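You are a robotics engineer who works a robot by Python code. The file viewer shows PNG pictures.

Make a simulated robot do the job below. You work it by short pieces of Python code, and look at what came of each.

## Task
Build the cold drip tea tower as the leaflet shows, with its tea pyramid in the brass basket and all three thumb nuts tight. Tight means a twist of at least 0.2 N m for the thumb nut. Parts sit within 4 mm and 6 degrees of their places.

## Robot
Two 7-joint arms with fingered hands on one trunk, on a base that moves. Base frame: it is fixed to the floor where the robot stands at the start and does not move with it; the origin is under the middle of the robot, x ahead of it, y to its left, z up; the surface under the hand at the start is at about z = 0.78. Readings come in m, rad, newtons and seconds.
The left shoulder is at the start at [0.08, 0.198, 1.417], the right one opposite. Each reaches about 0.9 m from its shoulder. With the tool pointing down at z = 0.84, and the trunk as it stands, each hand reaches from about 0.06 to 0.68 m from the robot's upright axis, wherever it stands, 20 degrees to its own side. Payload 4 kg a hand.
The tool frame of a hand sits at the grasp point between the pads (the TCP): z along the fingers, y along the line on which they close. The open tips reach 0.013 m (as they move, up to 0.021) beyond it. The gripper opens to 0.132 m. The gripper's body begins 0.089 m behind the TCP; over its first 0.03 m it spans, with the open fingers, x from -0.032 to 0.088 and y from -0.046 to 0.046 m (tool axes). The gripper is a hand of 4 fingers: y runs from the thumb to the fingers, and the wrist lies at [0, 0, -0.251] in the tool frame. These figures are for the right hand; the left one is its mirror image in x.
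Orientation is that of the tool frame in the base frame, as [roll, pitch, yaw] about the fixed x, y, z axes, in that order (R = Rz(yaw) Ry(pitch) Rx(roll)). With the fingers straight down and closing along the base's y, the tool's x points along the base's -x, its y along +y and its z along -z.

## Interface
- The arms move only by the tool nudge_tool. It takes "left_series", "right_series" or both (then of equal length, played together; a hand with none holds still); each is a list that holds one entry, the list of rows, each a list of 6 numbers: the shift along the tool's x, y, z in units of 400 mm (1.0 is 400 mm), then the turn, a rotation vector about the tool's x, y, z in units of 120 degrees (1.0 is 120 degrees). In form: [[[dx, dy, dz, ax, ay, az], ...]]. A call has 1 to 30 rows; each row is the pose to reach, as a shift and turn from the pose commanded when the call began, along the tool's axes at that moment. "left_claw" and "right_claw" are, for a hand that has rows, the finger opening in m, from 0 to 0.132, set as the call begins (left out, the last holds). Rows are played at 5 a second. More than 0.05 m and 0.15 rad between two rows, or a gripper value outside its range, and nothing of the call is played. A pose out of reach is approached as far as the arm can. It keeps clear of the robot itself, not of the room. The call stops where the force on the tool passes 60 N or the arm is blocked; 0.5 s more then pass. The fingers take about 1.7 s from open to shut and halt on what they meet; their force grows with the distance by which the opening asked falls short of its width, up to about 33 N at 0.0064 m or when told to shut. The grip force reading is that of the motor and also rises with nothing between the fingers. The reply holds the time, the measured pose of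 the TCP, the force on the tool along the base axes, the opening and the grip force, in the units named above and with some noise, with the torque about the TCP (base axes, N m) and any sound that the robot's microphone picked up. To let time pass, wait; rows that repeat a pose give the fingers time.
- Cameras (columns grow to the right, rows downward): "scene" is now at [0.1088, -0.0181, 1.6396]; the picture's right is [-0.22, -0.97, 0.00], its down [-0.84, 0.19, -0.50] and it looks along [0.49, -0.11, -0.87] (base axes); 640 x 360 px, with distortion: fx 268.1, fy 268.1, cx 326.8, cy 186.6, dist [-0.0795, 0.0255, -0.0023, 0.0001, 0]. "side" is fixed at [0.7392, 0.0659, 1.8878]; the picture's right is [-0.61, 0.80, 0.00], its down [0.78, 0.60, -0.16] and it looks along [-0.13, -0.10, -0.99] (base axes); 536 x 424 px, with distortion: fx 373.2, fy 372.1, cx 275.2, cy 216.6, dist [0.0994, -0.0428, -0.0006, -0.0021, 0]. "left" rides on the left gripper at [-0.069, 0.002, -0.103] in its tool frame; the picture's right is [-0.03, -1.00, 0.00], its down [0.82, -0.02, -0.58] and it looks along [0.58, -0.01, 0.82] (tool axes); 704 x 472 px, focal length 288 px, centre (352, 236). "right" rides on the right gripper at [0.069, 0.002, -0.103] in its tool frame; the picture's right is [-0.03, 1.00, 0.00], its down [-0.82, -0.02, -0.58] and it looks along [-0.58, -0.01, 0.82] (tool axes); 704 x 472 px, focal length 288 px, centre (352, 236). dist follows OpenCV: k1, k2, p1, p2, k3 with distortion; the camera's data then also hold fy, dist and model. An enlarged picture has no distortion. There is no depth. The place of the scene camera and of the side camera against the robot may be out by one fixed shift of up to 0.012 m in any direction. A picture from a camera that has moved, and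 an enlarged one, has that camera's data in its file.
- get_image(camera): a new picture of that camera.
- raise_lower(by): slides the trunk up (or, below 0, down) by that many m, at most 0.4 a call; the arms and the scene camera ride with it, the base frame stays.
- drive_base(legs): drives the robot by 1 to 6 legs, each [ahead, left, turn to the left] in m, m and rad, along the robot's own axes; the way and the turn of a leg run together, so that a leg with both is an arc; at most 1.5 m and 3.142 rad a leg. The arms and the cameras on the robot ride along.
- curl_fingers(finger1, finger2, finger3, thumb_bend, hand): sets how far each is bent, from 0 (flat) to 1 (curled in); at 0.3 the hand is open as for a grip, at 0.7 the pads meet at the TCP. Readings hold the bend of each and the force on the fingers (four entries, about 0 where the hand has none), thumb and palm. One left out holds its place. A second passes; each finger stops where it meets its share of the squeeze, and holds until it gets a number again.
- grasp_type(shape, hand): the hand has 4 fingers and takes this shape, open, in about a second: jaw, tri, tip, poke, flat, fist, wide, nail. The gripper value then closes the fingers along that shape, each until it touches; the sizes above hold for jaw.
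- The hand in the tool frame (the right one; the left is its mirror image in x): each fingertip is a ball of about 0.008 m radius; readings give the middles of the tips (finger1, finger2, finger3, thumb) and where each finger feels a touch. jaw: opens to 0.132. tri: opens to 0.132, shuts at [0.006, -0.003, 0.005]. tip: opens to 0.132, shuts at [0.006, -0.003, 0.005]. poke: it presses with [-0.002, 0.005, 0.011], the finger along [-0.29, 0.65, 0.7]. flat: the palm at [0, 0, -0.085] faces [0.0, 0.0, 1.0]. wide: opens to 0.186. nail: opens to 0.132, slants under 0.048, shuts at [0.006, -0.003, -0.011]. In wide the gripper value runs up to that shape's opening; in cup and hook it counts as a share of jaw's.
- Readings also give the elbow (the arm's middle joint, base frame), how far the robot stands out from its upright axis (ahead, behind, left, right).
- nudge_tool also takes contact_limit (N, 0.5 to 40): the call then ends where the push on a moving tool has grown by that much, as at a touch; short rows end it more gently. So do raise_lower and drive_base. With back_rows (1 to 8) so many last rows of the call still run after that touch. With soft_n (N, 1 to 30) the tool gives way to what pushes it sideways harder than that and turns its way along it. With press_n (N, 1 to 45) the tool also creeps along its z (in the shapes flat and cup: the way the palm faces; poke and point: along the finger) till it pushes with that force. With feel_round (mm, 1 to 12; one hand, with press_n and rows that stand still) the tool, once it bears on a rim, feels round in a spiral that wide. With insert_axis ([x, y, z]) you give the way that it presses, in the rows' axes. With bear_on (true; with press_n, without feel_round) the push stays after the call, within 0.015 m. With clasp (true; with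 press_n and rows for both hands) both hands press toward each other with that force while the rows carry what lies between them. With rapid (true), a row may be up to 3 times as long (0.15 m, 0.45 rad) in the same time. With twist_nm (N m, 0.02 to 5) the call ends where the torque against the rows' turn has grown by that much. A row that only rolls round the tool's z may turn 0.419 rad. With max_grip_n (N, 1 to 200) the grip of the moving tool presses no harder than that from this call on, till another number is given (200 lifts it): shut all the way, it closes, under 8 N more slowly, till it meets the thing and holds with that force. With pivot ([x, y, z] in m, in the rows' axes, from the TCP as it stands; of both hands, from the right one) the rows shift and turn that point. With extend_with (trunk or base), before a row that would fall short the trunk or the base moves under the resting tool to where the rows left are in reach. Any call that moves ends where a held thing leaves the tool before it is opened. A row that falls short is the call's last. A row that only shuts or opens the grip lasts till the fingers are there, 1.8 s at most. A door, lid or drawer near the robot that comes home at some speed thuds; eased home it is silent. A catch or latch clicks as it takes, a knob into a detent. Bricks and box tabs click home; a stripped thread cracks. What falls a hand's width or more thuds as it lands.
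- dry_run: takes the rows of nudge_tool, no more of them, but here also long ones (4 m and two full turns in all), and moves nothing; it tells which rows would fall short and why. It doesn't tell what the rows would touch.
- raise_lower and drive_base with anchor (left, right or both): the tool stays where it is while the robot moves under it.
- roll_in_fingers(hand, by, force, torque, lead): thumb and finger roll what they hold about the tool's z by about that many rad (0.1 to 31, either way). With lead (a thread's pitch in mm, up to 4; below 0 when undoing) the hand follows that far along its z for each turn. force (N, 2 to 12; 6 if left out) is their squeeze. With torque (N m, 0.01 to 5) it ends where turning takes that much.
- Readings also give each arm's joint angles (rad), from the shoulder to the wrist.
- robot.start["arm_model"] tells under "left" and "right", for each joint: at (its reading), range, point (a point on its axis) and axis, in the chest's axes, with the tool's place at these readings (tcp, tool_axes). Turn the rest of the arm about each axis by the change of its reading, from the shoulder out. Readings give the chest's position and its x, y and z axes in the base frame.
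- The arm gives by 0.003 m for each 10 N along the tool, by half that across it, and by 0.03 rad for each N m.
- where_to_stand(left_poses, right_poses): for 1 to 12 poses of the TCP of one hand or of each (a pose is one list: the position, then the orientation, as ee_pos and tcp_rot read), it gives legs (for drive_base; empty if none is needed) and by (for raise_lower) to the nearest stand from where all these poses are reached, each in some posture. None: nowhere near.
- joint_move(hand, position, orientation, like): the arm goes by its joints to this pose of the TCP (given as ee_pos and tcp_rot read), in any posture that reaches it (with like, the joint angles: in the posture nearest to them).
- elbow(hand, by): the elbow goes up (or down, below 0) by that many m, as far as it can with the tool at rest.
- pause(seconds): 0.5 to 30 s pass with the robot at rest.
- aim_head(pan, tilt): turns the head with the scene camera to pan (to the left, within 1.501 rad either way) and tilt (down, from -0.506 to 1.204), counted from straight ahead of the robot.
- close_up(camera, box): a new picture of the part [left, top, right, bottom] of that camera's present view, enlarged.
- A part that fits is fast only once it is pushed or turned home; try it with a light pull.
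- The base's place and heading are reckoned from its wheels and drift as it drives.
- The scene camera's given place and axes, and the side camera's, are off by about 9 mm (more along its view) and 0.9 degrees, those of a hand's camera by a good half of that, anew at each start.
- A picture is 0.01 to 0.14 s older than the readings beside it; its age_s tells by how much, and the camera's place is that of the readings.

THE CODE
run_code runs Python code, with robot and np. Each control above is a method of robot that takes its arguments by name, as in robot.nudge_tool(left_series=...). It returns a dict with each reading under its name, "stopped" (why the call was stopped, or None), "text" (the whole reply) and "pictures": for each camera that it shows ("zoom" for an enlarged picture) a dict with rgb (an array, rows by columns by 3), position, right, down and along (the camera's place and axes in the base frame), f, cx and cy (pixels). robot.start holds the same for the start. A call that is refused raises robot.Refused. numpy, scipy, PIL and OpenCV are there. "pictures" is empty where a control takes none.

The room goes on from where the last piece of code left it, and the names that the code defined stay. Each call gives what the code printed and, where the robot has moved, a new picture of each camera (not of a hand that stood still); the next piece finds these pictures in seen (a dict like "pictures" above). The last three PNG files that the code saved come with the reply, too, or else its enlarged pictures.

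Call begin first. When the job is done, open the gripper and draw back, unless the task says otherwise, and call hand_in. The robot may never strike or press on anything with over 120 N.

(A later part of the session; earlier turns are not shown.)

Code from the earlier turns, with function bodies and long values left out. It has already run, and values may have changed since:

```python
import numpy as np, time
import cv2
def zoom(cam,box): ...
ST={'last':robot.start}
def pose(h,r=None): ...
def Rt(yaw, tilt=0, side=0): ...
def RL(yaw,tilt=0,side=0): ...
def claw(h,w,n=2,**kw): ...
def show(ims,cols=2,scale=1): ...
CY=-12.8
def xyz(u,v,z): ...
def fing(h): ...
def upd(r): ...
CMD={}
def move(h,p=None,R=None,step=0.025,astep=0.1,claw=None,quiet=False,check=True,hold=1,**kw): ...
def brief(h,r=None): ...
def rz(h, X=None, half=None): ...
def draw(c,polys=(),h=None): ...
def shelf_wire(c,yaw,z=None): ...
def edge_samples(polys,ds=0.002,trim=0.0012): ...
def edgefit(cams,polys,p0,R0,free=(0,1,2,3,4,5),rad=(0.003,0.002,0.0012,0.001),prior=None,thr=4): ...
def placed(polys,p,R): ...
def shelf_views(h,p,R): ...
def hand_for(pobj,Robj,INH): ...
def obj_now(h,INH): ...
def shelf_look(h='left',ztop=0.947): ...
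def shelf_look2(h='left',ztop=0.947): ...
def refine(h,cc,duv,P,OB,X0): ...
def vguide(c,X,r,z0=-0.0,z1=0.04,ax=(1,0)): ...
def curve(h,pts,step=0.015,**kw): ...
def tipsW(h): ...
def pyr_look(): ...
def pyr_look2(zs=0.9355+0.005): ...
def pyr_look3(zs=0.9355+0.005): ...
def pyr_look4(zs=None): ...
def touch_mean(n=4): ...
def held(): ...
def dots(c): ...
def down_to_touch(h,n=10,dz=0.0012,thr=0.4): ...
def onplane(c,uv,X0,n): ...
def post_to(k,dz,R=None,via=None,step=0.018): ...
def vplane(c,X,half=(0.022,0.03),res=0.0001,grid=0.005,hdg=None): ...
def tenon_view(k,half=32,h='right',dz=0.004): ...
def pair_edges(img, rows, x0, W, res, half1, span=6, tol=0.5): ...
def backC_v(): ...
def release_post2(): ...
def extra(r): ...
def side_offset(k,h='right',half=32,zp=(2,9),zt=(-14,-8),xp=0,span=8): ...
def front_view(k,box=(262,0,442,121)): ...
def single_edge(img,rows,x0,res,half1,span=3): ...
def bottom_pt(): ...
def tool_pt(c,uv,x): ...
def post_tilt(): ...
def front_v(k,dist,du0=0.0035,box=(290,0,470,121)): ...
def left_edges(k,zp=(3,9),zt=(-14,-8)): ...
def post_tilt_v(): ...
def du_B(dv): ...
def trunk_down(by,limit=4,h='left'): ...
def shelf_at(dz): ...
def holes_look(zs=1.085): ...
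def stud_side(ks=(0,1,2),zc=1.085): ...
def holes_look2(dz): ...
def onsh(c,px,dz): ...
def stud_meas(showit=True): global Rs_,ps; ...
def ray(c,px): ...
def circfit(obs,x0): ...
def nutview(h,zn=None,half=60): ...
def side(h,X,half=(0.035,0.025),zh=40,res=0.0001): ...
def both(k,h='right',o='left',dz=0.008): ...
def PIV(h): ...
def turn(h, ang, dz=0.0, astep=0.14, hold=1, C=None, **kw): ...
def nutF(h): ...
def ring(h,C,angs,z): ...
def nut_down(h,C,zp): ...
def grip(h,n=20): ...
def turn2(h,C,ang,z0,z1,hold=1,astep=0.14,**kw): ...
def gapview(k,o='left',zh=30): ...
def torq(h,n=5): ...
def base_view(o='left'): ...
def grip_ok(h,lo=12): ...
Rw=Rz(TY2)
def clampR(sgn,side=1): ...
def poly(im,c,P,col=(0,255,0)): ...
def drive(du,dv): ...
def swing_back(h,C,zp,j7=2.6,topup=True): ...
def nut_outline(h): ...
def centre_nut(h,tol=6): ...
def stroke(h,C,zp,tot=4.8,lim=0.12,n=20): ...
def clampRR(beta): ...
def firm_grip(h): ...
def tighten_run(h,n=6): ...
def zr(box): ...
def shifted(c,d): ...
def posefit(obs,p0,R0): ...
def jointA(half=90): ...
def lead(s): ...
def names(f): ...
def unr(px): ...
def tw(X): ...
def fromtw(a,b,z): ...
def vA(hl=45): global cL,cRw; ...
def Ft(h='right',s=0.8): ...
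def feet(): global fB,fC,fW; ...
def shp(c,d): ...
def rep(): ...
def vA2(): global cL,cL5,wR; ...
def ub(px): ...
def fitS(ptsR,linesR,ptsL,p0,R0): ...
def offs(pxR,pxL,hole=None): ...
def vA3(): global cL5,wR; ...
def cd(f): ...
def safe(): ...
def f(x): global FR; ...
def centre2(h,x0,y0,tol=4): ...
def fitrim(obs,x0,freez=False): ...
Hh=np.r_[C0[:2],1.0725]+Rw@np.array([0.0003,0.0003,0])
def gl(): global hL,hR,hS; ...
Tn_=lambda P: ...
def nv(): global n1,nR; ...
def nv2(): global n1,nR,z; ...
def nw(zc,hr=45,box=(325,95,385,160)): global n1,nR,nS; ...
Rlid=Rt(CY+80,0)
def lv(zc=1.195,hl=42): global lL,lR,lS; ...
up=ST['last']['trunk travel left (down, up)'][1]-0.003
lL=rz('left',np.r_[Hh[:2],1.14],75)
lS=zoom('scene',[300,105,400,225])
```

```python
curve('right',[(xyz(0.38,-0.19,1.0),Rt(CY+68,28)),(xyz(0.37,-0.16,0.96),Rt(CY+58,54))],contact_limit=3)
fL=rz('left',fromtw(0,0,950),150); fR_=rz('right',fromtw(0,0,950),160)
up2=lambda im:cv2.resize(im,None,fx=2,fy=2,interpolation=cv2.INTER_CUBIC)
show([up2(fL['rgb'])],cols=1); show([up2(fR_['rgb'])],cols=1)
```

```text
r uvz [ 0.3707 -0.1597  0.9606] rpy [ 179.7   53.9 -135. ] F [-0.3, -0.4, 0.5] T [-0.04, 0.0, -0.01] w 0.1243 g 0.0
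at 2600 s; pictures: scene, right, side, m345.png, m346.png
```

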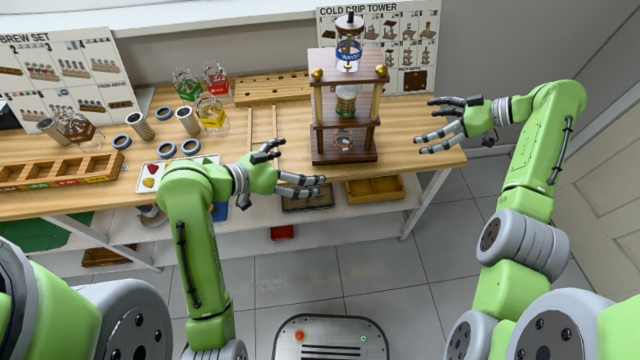

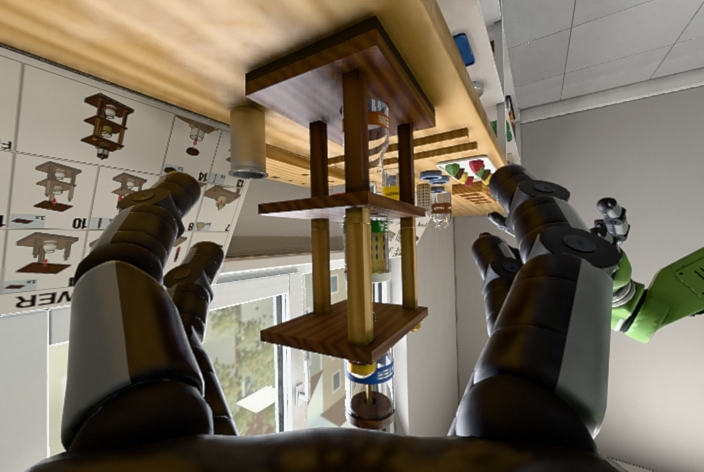

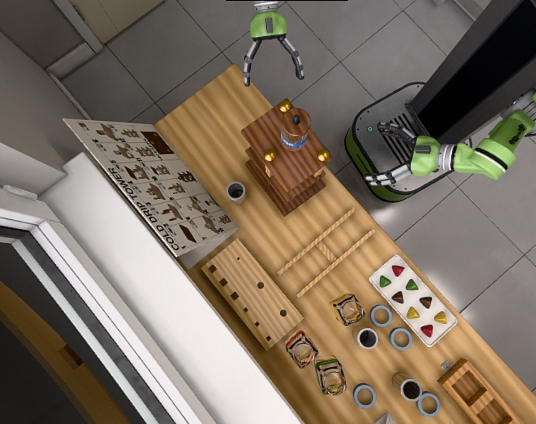

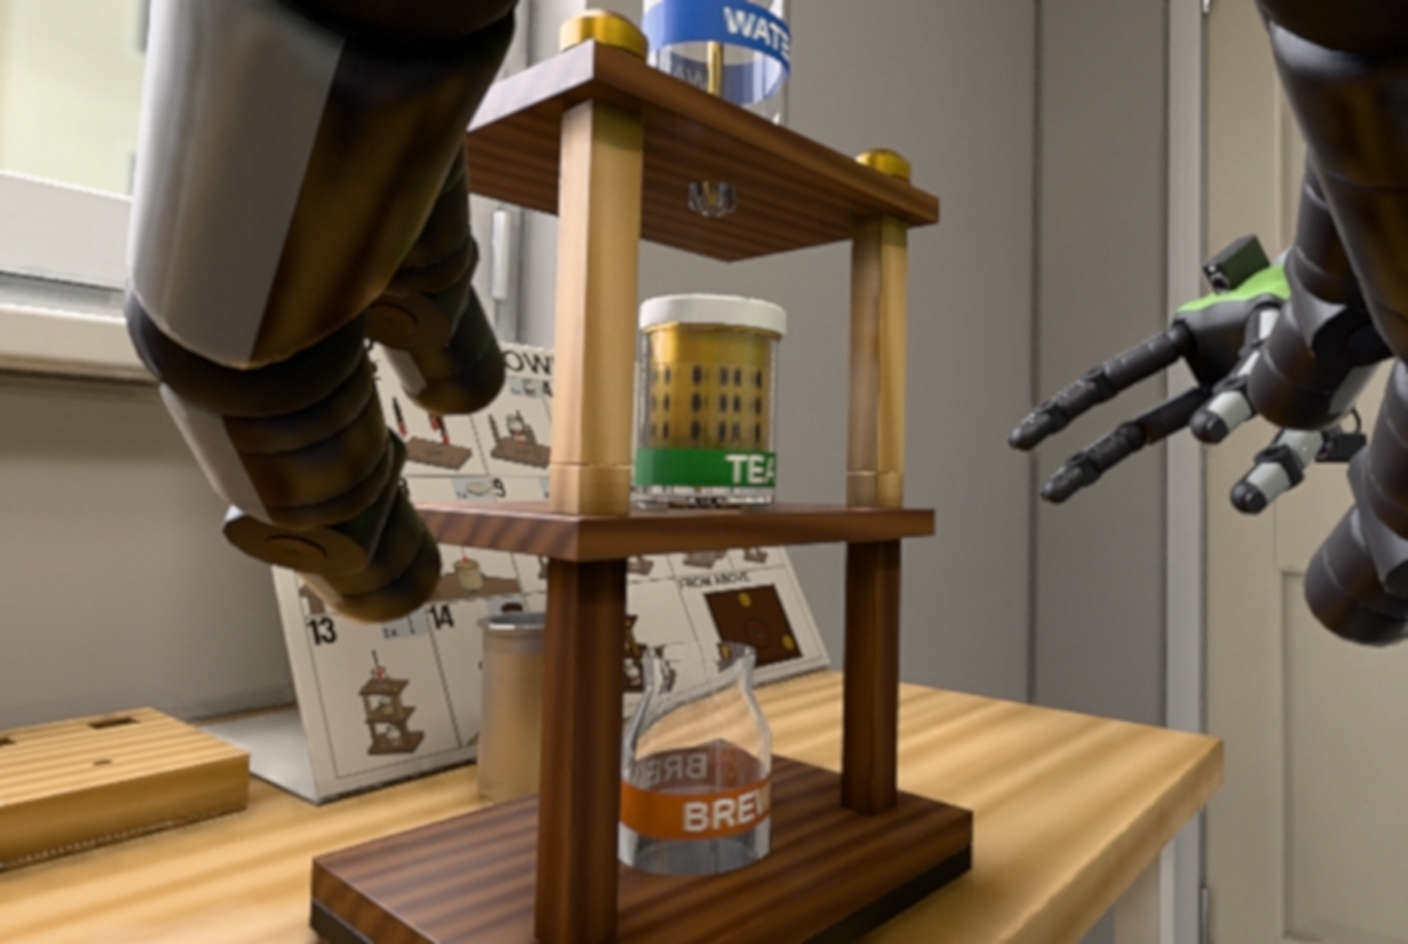

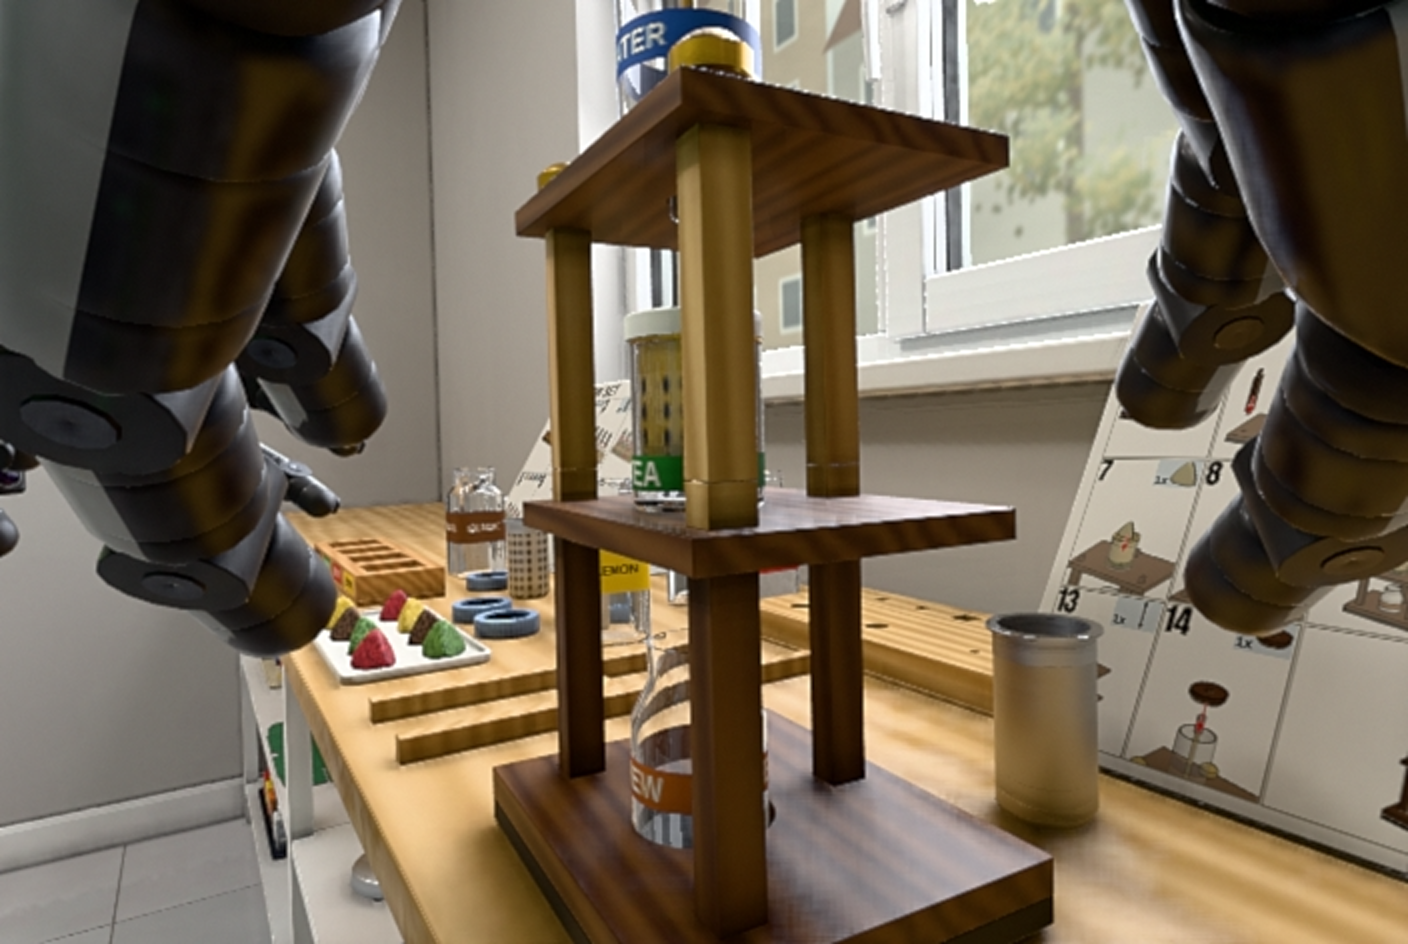

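```python
def plumb(c,ab,pts):
    X0=fromtw(ab[0],ab[1],930); d=X0-np.array(c['position']); d[2]=0; d/=np.linalg.norm(d); rt=np.cross(d,(0,0,1))
    Xs=[onplane(c,((x+0.5)/2-0.5,(y+0.5)/2-0.5),X0,d) for x,y in pts]
    print(ab,'right axis',(Rw.T@rt)[:2].round(2),[(round(X[2]*1000),round(float((X-Xs[0])@rt*1000),1)) for X in Xs])
plumb(fL,(-28,72),[(576,930),(586.5,570),(590.5,500),(601.5,125)])
plumb(fL,(-28,-72),[(869.5,800),(874,545),(875,495),(879.5,230)])
plumb(fR_,(-28,-72),[(730.5,910),(724.5,590),(722,515),(714,140)])
plumb(fR_,(-28,72),[(583,770),(577,545),(575,490),(568.5,240)])
plumb(fR_,(68,0),[(838.5,775),(835,570),(833,485),(827.5,225)])
a=rz('left',fromtw(0,0,975),42); b=rz('left',fromtw(0,0,825),42)
c_=rz('right',fromtw(68,0,930),30); d_=rz('right',fromtw(20,-10,815),50)
show([a['rgb'],b['rgb'],c_['rgb'],d_['rgb']],cols=2)
```

```text
(-28, 72) right axis [-0.58 -0.82] [(811, 0.0), (919, -0.6), (940, -0.1), (1057, -0.7)]
(-28, -72) right axis [-0.8  -0.61] [(812, 0.0), (919, -0.3), (941, -0.3), (1056, -0.7)]
(-28, -72) right axis [ 0.88 -0.48] [(811, 0.0), (915, 0.2), (939, -0.1), (1059, -0.2)]
(-28, 72) right axis [ 0.95 -0.33] [(808, 0.0), (914, -0.4), (940, -0.8), (1057, -1.1)]
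(68, 0) right axis [ 0.81 -0.59] [(809, 0.0), (902, 0.2), (941, 0.0), (1058, -0.2)]
at 2600 s; pictures: m347.png
```

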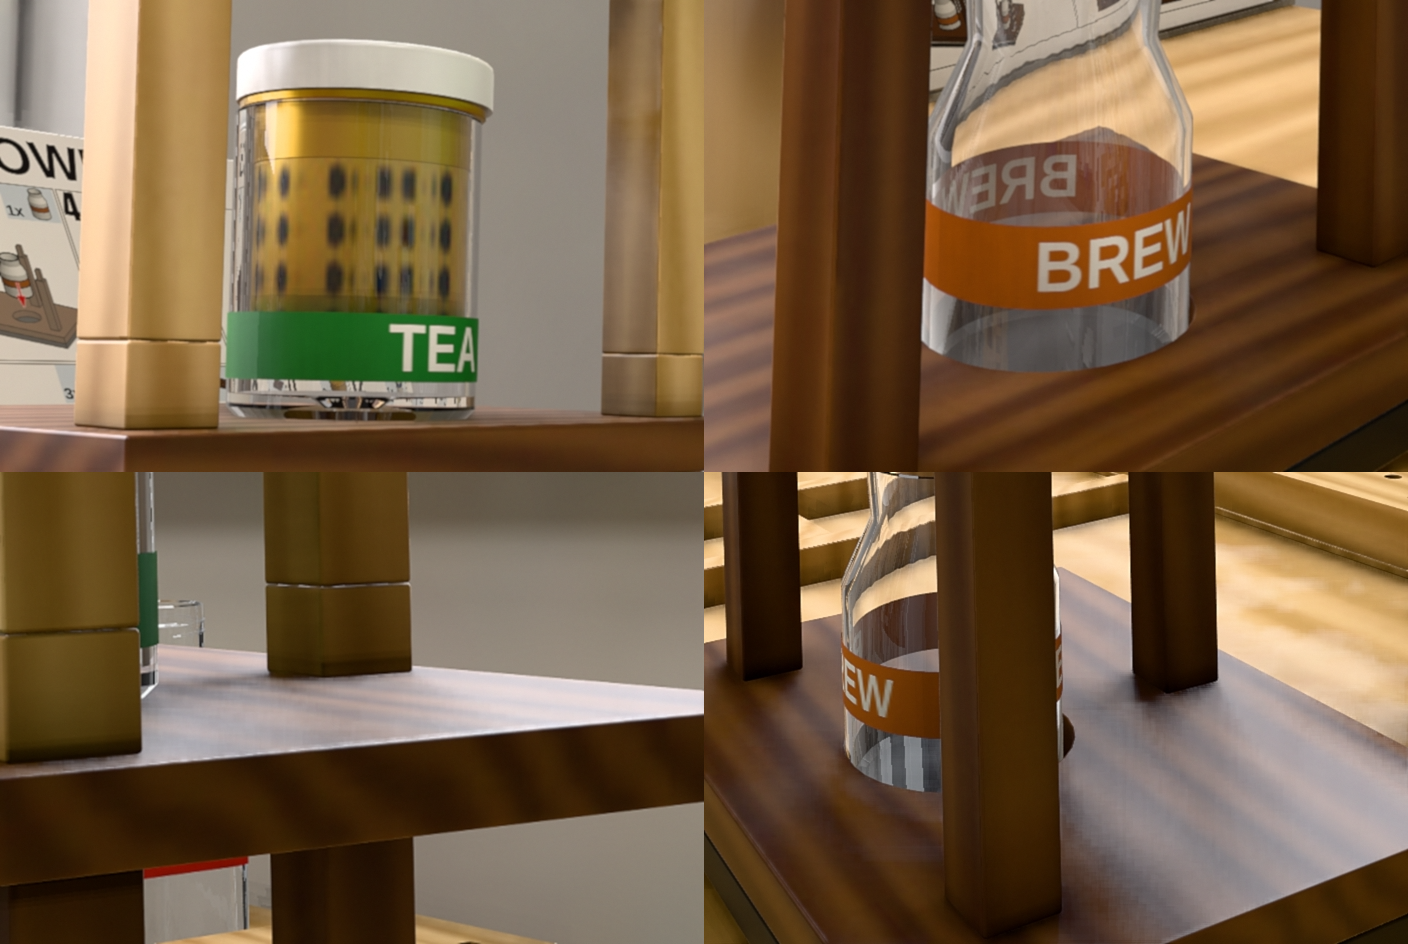

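```python
move('right',xyz(0.31,-0.22,0.98),Rt(CY+58,54),step=0.015,contact_limit=3)
upd(robot.raise_lower(by=0.15,contact_limit=5)); CMD.clear()
upd(robot.pause(seconds=3)); brief('left'); brief('right')
z=zoom('scene',[290,70,410,200]); z2=zoom('side',[170,80,500,410])
show([z['rgb'],z2['rgb']],cols=2)
s0=robot.start['pictures']['side']['rgb']; s1=robot.get_image(camera='side')['pictures']['side']['rgb']
show([s0,s1],cols=2)
```

```text
r uvz [ 0.3079 -0.2209  0.9806] rpy [ 179.7   53.9 -135.2] F [0.3, 0.5, -0.5] T [0.01, -0.02, 0.0] w 0.1243 g 0.1 
l uvz [0.297  0.1755 1.1026] rpy [-179.9  -58.1  -68.1] F [0.4, 0.3, -0.2] T [0.01, 0.0, 0.01] w 0.1252 g 0.1 
r uvz [ 0.31   -0.2197  1.1279] rpy [ 179.7   53.9 -135. ] F [0.2, -0.3, 0.1] T [0.02, -0.01, 0.01] w 0.1243 g 0.2
at 2616 s; pictures: scene, right, left, side, m348.png, m349.png
```

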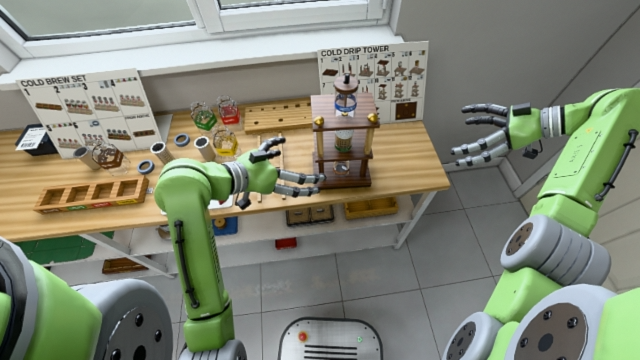

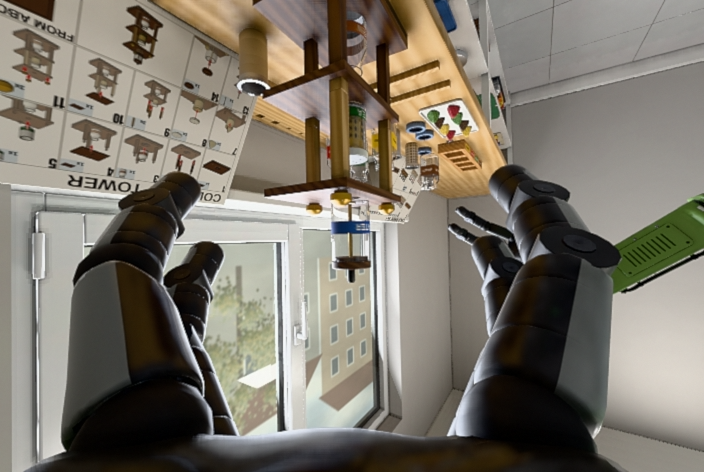

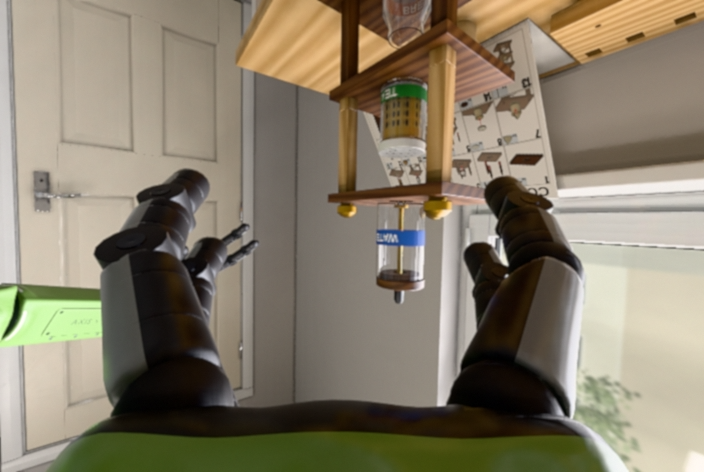

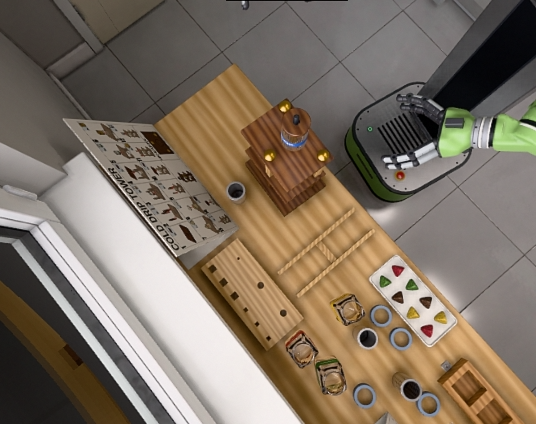

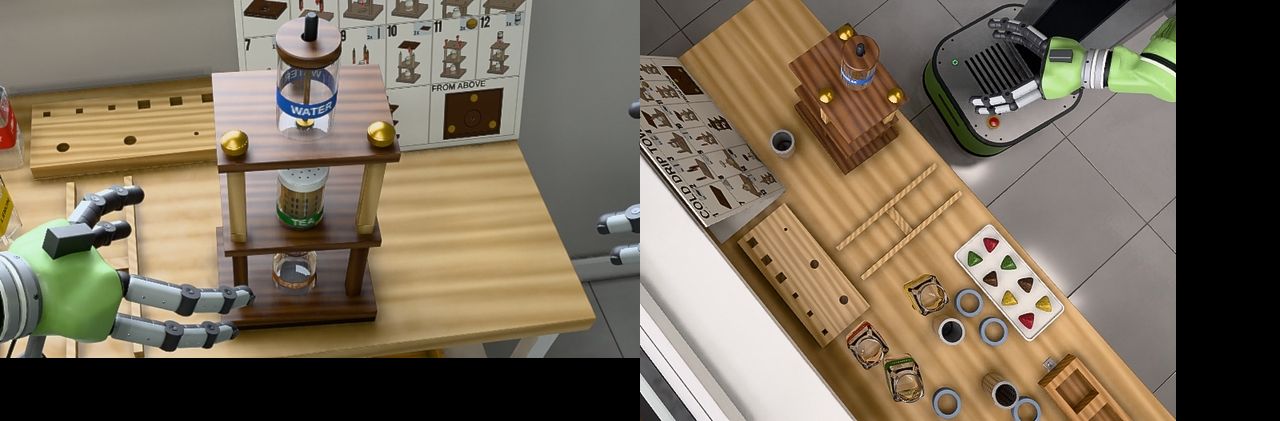

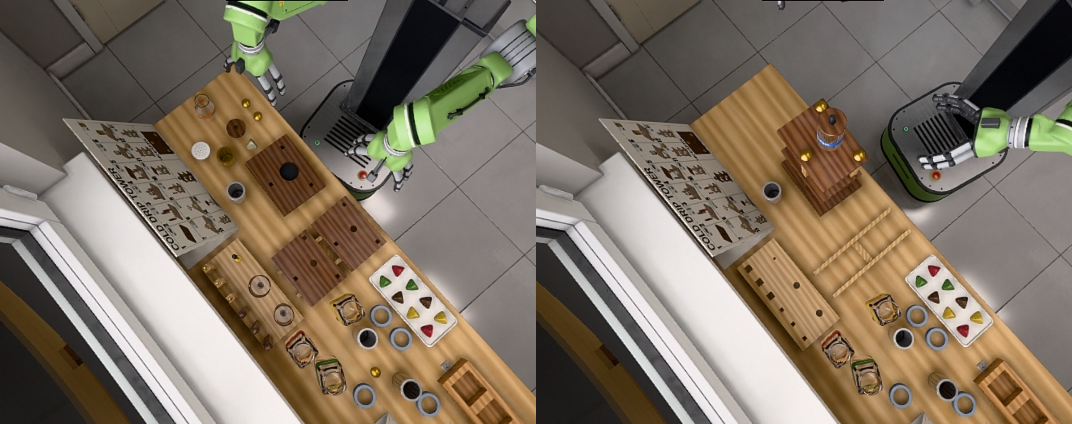

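Request:
hand_in()

```text
Handed in.
```

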